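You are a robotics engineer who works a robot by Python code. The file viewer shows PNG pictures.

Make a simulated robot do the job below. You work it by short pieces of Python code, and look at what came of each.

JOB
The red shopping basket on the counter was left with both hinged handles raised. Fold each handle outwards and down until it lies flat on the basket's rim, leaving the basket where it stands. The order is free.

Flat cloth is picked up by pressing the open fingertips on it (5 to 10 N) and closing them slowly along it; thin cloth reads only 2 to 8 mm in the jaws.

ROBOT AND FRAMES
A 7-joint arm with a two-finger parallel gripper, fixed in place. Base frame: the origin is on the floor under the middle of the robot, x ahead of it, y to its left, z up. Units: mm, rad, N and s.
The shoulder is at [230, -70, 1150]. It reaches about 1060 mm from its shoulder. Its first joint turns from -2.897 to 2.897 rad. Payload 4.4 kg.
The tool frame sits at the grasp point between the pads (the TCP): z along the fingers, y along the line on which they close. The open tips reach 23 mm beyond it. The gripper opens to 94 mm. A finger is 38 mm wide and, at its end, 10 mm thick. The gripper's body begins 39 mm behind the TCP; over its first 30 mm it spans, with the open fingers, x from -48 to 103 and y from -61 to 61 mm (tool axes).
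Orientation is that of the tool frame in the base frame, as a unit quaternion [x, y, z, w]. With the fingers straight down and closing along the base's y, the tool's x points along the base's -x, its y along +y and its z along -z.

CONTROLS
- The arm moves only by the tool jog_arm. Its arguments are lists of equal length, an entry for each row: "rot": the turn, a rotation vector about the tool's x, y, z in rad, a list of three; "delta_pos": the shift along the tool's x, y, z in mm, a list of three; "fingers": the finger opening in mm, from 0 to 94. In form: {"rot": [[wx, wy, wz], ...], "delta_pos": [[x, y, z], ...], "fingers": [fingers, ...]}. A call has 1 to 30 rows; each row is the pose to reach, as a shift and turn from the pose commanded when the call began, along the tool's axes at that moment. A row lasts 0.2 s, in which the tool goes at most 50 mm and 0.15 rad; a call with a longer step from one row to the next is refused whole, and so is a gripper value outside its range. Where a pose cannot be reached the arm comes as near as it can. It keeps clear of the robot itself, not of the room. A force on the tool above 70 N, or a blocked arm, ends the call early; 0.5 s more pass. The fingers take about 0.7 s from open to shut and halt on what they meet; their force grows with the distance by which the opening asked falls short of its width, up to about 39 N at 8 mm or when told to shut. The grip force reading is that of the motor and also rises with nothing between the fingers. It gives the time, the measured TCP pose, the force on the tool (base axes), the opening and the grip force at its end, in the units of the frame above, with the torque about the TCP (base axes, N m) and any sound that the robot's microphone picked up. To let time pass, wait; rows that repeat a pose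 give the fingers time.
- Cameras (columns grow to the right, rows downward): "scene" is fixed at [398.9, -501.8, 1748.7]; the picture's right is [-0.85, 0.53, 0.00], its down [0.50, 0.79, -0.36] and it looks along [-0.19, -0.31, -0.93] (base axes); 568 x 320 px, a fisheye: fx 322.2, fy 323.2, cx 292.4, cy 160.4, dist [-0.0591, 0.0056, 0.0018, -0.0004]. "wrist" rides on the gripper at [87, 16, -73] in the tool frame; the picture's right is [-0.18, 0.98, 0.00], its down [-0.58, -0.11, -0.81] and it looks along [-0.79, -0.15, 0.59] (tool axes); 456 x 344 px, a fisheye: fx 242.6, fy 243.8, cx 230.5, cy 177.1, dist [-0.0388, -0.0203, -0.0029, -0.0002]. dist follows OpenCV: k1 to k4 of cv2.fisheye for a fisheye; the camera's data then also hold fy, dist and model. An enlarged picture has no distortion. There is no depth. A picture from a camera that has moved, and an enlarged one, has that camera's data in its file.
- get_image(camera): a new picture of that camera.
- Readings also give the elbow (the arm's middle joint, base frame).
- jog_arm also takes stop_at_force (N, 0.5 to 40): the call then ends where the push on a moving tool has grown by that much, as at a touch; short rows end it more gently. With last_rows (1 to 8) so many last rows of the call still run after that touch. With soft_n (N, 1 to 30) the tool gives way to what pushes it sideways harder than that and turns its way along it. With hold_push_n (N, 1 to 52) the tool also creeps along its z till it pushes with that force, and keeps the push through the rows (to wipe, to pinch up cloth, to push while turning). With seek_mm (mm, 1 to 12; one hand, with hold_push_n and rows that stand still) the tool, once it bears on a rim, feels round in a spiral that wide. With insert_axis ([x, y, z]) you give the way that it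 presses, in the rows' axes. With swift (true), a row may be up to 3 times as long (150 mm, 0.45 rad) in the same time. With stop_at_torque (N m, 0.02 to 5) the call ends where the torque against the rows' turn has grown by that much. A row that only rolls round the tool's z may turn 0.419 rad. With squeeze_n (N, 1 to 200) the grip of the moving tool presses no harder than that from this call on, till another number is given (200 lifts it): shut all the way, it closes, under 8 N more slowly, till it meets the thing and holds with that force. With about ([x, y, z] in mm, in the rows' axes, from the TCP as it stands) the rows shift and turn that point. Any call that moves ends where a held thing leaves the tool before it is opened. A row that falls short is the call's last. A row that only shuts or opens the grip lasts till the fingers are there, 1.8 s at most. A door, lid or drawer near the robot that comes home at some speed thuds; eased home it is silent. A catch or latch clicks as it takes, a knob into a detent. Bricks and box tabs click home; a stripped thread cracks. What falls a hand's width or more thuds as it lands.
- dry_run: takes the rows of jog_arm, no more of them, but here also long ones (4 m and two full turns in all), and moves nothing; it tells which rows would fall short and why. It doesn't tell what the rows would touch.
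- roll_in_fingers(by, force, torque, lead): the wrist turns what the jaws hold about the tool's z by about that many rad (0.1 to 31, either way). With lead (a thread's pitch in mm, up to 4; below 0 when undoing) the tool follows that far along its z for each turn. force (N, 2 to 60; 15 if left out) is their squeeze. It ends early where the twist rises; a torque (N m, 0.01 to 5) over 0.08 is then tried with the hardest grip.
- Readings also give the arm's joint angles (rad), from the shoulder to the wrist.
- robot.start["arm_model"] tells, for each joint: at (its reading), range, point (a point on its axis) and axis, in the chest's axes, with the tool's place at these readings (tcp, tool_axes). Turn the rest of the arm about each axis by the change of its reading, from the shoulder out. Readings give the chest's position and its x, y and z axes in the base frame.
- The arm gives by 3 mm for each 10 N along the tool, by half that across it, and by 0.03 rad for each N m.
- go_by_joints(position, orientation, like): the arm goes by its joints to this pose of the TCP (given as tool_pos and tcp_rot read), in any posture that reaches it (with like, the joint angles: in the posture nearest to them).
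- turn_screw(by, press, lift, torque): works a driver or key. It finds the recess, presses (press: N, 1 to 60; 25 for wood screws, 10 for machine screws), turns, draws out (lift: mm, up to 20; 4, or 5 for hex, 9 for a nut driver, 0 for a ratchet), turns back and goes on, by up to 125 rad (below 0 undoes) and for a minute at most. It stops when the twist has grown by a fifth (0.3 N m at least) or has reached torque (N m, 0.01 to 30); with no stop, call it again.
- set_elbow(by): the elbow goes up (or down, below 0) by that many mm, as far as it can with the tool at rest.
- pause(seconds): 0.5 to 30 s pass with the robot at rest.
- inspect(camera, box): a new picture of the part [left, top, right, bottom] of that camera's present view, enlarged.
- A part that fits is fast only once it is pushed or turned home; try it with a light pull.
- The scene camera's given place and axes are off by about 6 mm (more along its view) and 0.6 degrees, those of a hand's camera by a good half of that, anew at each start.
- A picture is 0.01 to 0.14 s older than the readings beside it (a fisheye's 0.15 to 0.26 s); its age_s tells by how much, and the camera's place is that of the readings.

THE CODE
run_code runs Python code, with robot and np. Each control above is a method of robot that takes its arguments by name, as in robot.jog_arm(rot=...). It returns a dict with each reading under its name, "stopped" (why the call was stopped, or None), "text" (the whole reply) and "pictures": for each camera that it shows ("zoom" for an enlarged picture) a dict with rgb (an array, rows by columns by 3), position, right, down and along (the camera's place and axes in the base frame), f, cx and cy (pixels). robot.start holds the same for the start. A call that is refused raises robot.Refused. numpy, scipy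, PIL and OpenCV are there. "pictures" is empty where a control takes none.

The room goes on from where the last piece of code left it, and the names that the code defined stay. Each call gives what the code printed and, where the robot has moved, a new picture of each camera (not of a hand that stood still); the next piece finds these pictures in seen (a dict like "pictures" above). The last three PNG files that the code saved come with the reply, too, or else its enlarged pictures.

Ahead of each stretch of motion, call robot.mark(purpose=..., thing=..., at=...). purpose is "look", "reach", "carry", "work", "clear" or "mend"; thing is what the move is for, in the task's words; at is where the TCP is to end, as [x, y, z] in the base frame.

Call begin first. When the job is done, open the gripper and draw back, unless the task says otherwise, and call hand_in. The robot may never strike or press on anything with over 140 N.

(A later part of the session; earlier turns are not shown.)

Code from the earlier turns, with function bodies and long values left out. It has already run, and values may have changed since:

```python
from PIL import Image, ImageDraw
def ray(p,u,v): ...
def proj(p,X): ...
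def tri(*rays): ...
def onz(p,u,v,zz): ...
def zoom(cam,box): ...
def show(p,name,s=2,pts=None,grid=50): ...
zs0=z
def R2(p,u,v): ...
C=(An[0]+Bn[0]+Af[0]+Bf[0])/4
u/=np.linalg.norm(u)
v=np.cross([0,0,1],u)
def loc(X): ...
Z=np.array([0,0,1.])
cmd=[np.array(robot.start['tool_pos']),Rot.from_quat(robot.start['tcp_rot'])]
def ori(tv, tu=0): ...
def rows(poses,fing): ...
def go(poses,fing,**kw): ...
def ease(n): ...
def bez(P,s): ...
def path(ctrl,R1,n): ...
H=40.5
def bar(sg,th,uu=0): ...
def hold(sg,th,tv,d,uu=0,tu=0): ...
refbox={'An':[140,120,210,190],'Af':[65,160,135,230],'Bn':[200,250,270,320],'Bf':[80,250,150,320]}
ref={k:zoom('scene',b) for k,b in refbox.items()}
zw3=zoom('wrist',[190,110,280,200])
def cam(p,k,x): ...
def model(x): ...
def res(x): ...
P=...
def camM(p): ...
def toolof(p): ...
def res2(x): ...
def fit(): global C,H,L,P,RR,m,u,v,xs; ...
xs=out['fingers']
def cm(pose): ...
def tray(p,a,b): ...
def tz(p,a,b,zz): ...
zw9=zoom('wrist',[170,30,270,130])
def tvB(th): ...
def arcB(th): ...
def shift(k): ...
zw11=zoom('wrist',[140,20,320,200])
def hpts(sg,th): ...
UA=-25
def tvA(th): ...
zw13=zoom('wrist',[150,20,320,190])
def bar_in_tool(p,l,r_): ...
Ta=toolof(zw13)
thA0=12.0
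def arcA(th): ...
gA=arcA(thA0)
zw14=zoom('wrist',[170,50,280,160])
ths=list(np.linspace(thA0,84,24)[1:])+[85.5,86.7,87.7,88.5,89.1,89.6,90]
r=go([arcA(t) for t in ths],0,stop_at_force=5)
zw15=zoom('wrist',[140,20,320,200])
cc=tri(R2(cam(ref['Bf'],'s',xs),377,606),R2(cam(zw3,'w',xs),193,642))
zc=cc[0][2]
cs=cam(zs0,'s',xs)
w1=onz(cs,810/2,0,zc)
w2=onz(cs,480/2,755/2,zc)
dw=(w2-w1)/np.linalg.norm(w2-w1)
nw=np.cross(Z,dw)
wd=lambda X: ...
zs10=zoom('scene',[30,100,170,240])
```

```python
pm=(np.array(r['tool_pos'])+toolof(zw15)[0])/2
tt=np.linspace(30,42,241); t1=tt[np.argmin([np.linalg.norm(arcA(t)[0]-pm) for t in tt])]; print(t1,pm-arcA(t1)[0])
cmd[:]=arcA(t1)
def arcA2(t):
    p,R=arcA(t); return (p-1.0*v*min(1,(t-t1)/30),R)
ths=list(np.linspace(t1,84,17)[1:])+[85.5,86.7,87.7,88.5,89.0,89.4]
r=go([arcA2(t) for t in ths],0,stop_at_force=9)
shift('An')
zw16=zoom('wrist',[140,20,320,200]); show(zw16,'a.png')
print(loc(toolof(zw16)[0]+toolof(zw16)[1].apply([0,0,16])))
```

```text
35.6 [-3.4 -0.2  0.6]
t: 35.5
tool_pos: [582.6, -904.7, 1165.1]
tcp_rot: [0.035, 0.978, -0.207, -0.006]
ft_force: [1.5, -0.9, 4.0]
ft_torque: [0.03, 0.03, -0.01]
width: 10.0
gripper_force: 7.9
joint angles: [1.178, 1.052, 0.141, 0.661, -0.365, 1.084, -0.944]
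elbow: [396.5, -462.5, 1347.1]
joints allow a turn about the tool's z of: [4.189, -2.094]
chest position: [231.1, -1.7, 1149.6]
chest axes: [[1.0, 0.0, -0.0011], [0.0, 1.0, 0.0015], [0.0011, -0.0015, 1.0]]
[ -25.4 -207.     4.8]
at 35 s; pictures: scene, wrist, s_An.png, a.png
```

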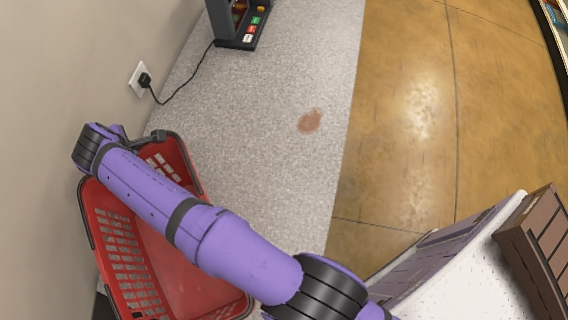

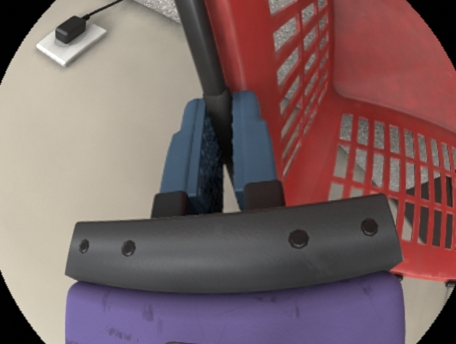

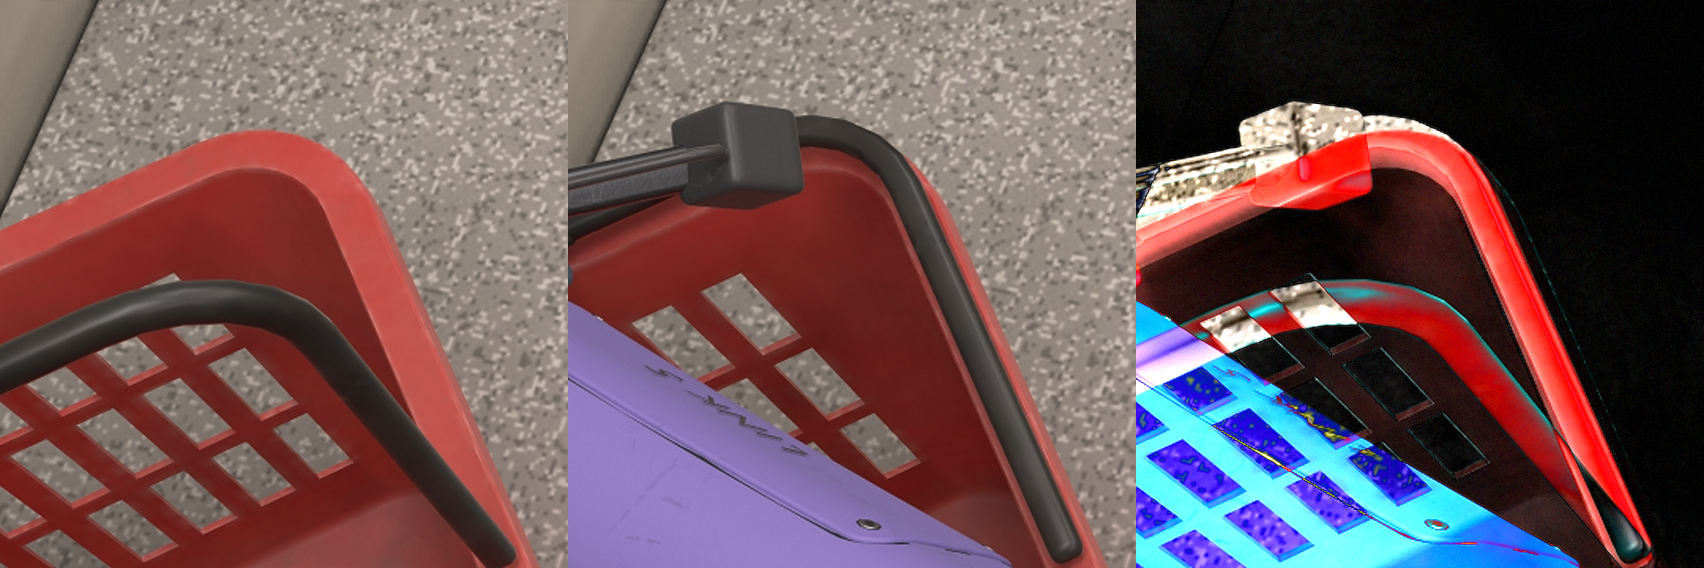

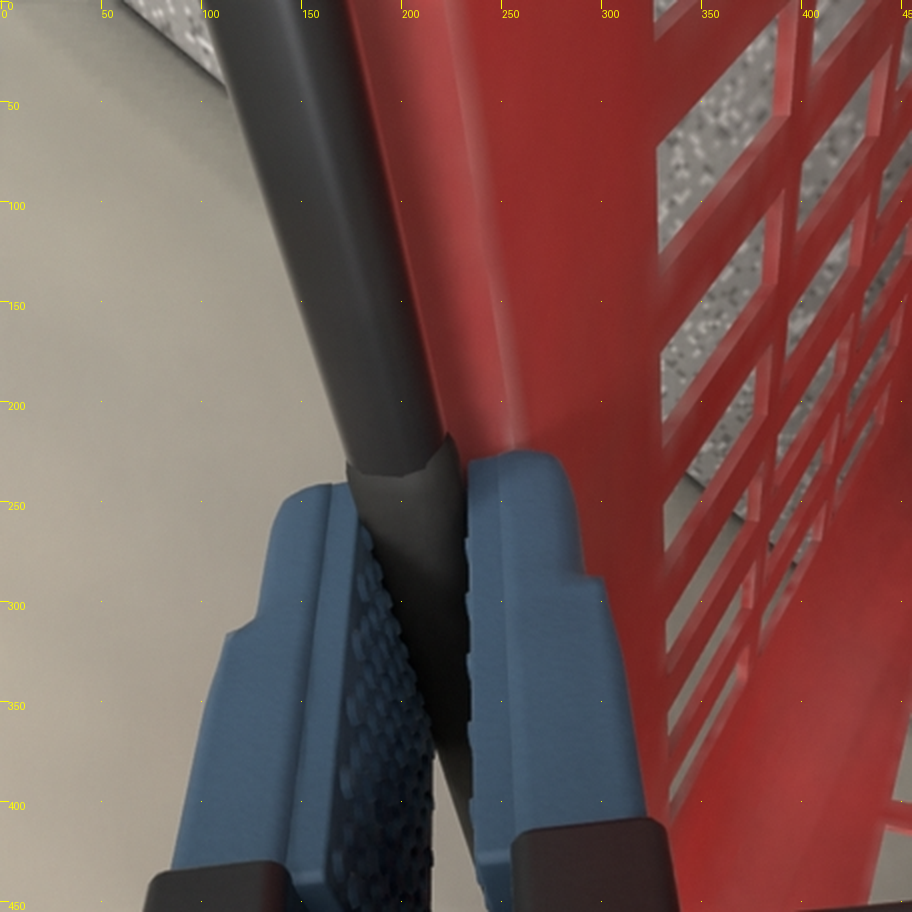

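```python
zA_held=zoom('scene',refbox['An']); zAf_held=zoom('scene',refbox['Af'])
p0,R0=cmd; b=R0.apply([0,0,-1])
robot.mark(purpose='clear',thing='far handle of the red shopping basket',at=(p0+22*b).tolist())
r=go([(p0+d*b,R0) for d in(1.5,3,9,17,22)],[20,24,24,24,24])
def diff(a,b_,n): Image.fromarray(np.hstack([a['rgb'],b_['rgb'],np.clip(3*np.abs(b_['rgb'].astype(int)-a['rgb']),0,255)]).astype(np.uint8)).save(n)
zA1=zoom('scene',refbox['An']); diff(zA_held,zA1,'a.png')
zAf1=zoom('scene',refbox['Af']); diff(zAf_held,zAf1,'b.png')
zs11=zoom('scene',[50,170,150,320]); show(zs11,'c.png')
```

```text
t: 36.9
tool_pos: [582.1, -896.9, 1184.1]
tcp_rot: [0.035, 0.978, -0.207, -0.007]
ft_force: [-0.4, -0.1, -0.3]
ft_torque: [0.03, 0.04, -0.02]
width: 24.1
gripper_force: 0.1
joint angles: [1.175, 1.018, 0.14, 0.686, -0.361, 1.096, -0.941]
elbow: [395.5, -454.4, 1360.7]
joints allow a turn about the tool's z of: [4.189, -2.094]
chest position: [231.2, -1.8, 1149.5]
chest axes: [[1.0, 0.0, -0.0012], [0.0, 1.0, 0.0016], [0.0012, -0.0016, 1.0]]
at 37 s; pictures: scene, wrist, a.png, b.png, c.png
```

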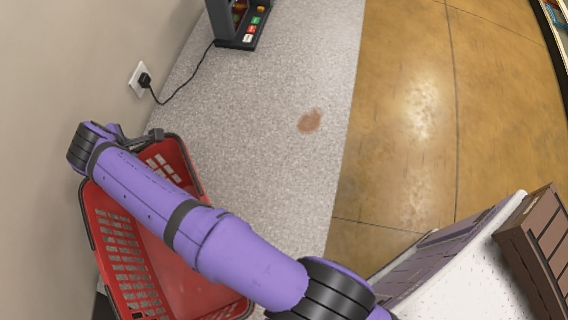

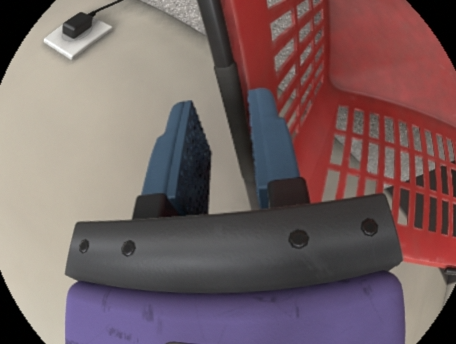

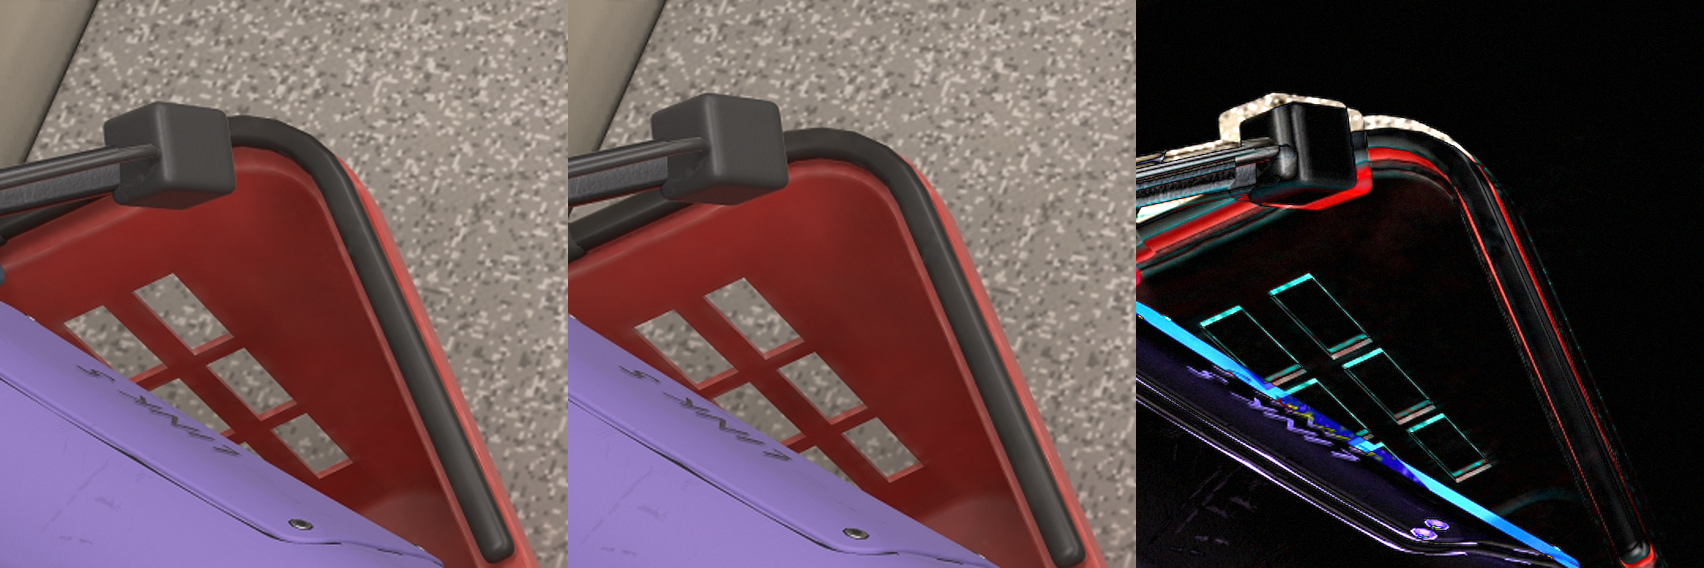

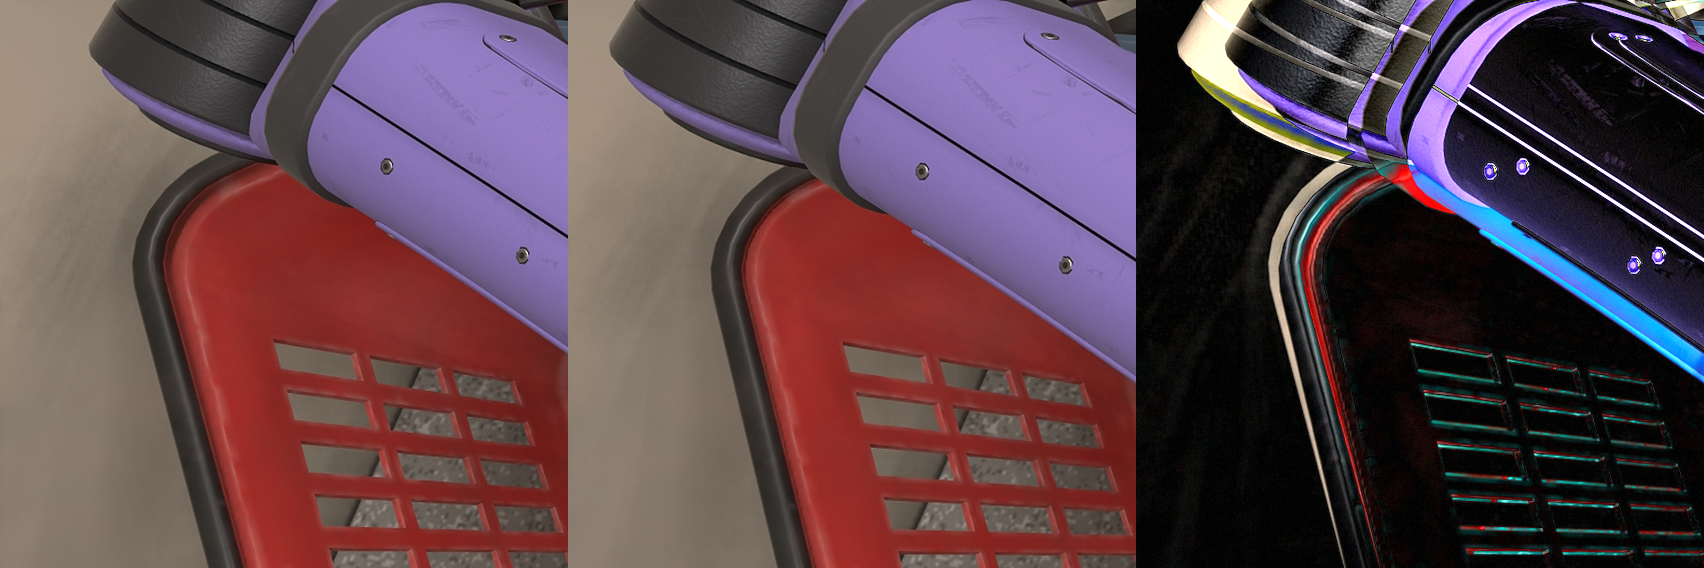

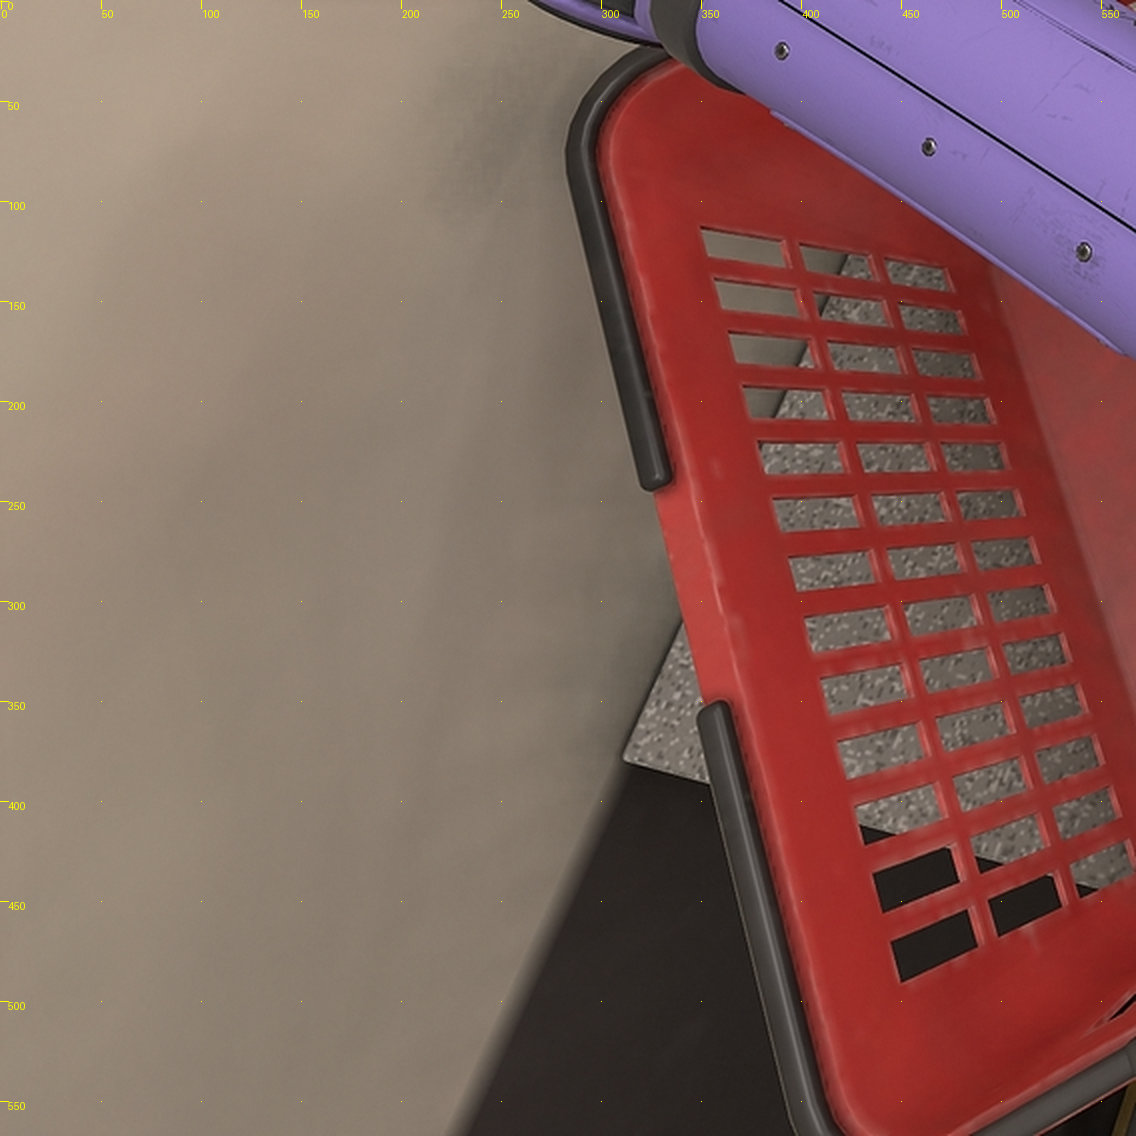

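```python
end=np.array([330,-620,1400.]); p0,R0=cmd
pp=path([p0+R0.apply([0,0,-170]),end],ori(0),15)
robot.mark(purpose='clear',thing='red shopping basket',at=end.tolist())
r=go(pp,np.r_[24,24,24,24+70*ease(8),[94]*4])
zE=zoom('scene',[60,110,280,320]); show(cam(zE,'s',xs),'a.png',pts=hpts(1,90)+hpts(-1,90)+[P['hA'],P['hB']],grid=0)
zE2=zoom('wrist',[150,90,340,230]); show(zE2,'b.png',grid=0)
shift('Af')
```

```text
t: 40.3
tool_pos: [328.5, -621.8, 1403.5]
tcp_rot: [0.034, 0.999, 0.001, 0.0]
ft_force: [0.1, -0.5, 0.2]
ft_torque: [0.0, 0.0, -0.01]
width: 94.1
gripper_force: 0.1
joint angles: [1.567, 0.225, 0.213, 1.485, -0.047, 1.436, -1.286]
elbow: [238.4, -211.1, 1595.9]
joints allow a turn about the tool's z of: [4.363, -1.745]
chest position: [230.8, -1.1, 1149.6]
chest axes: [[1.0, 0.0, -0.0009], [0.0, 1.0, 0.001], [0.0009, -0.001, 1.0]]
at 40 s; pictures: scene, wrist, a.png, b.png, s_Af.png
```

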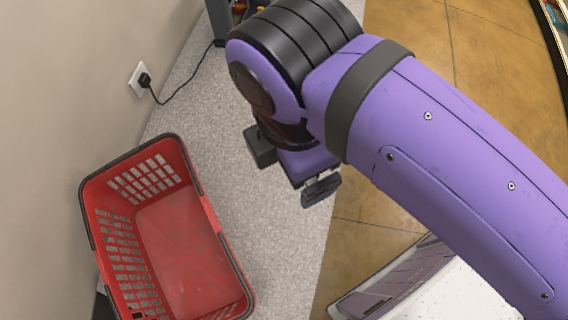

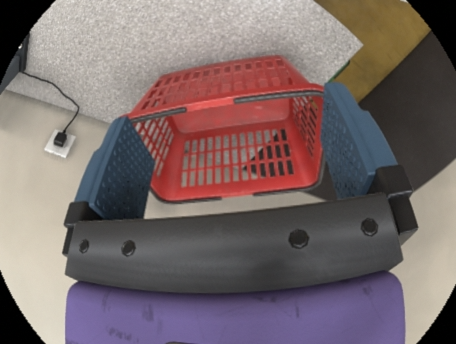

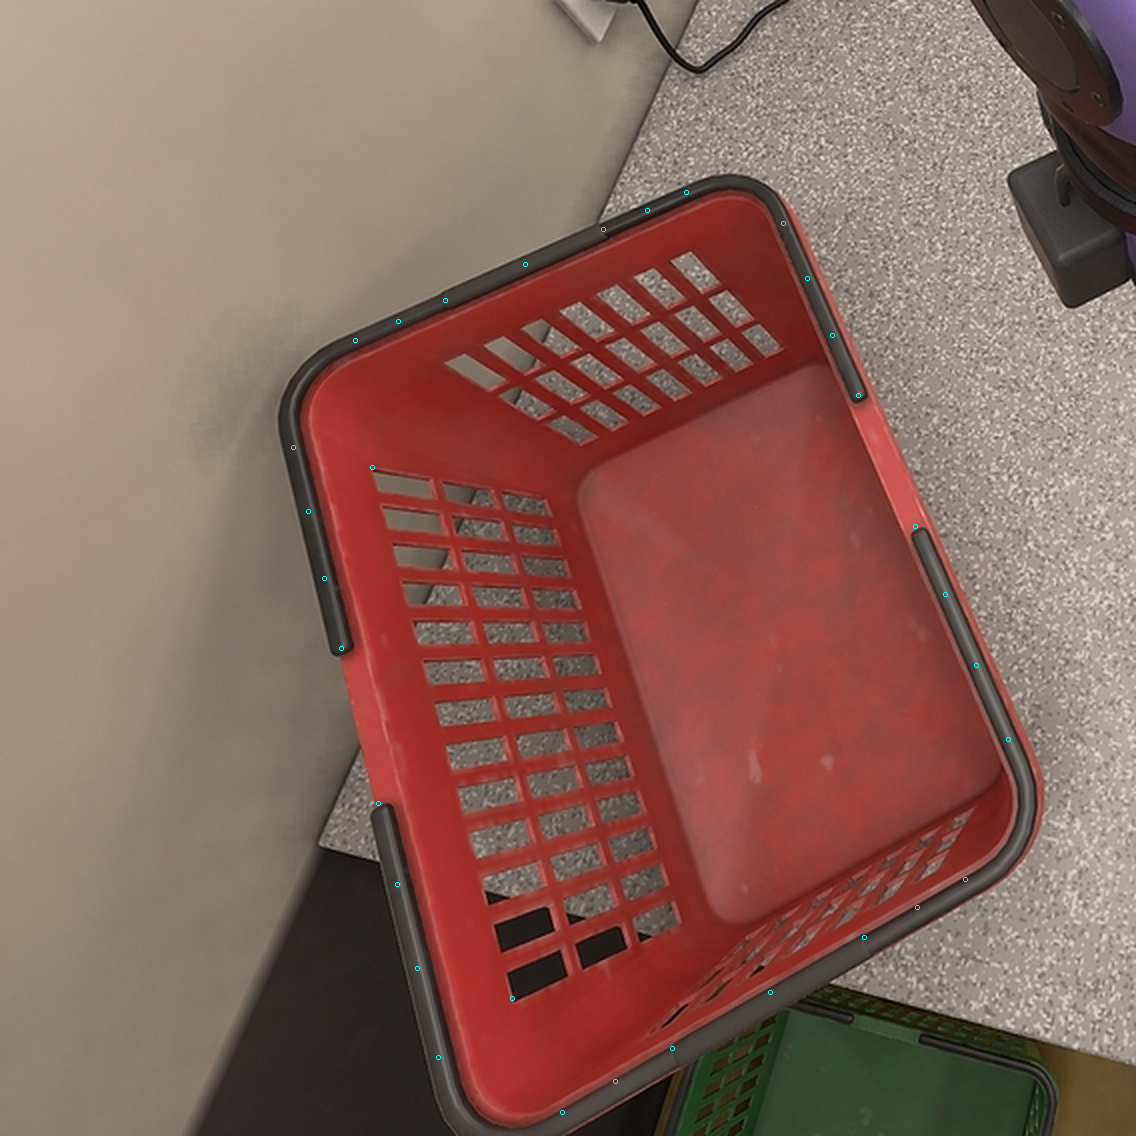

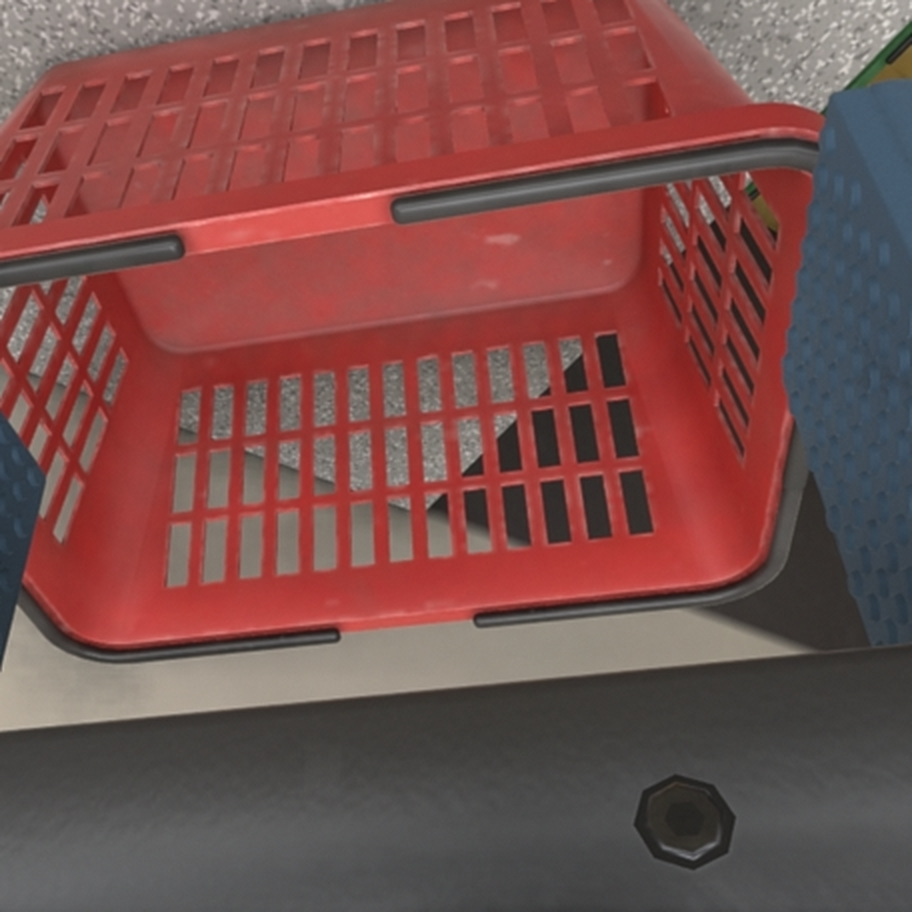

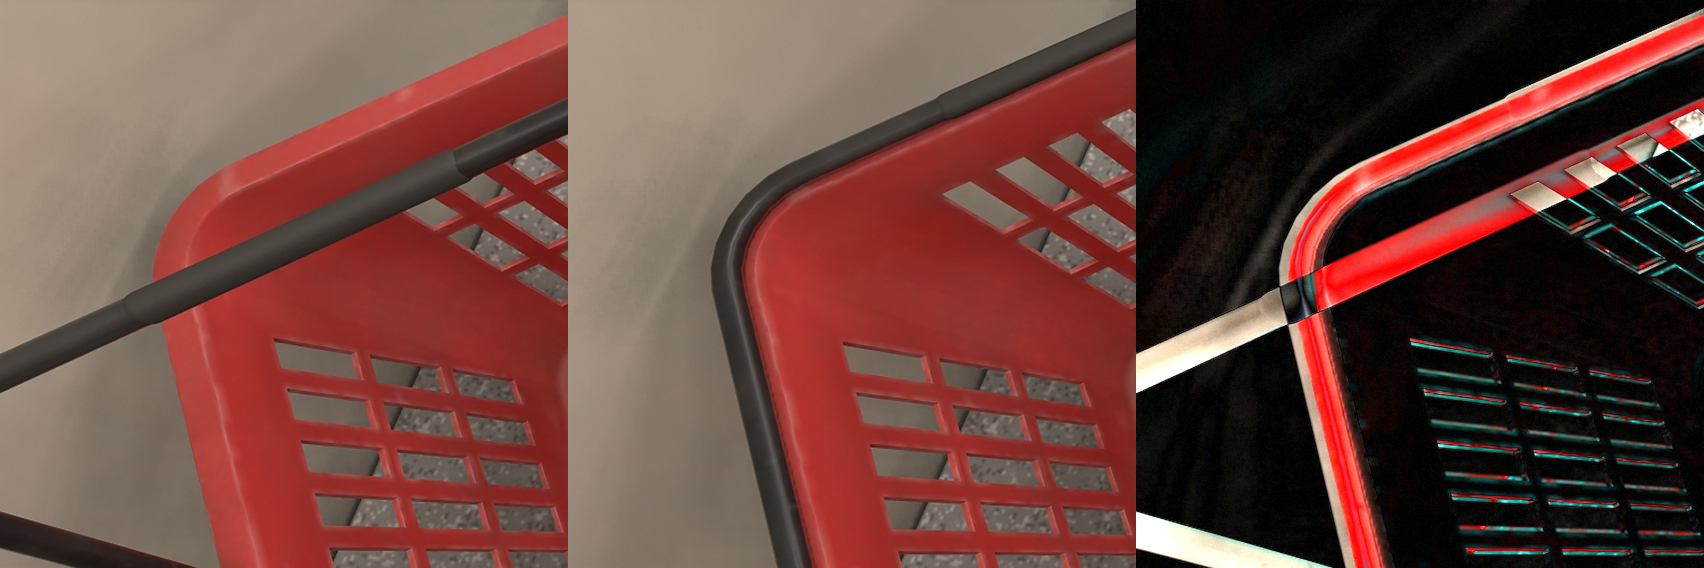

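Request:
hand_in()

```text
Handed in.
```

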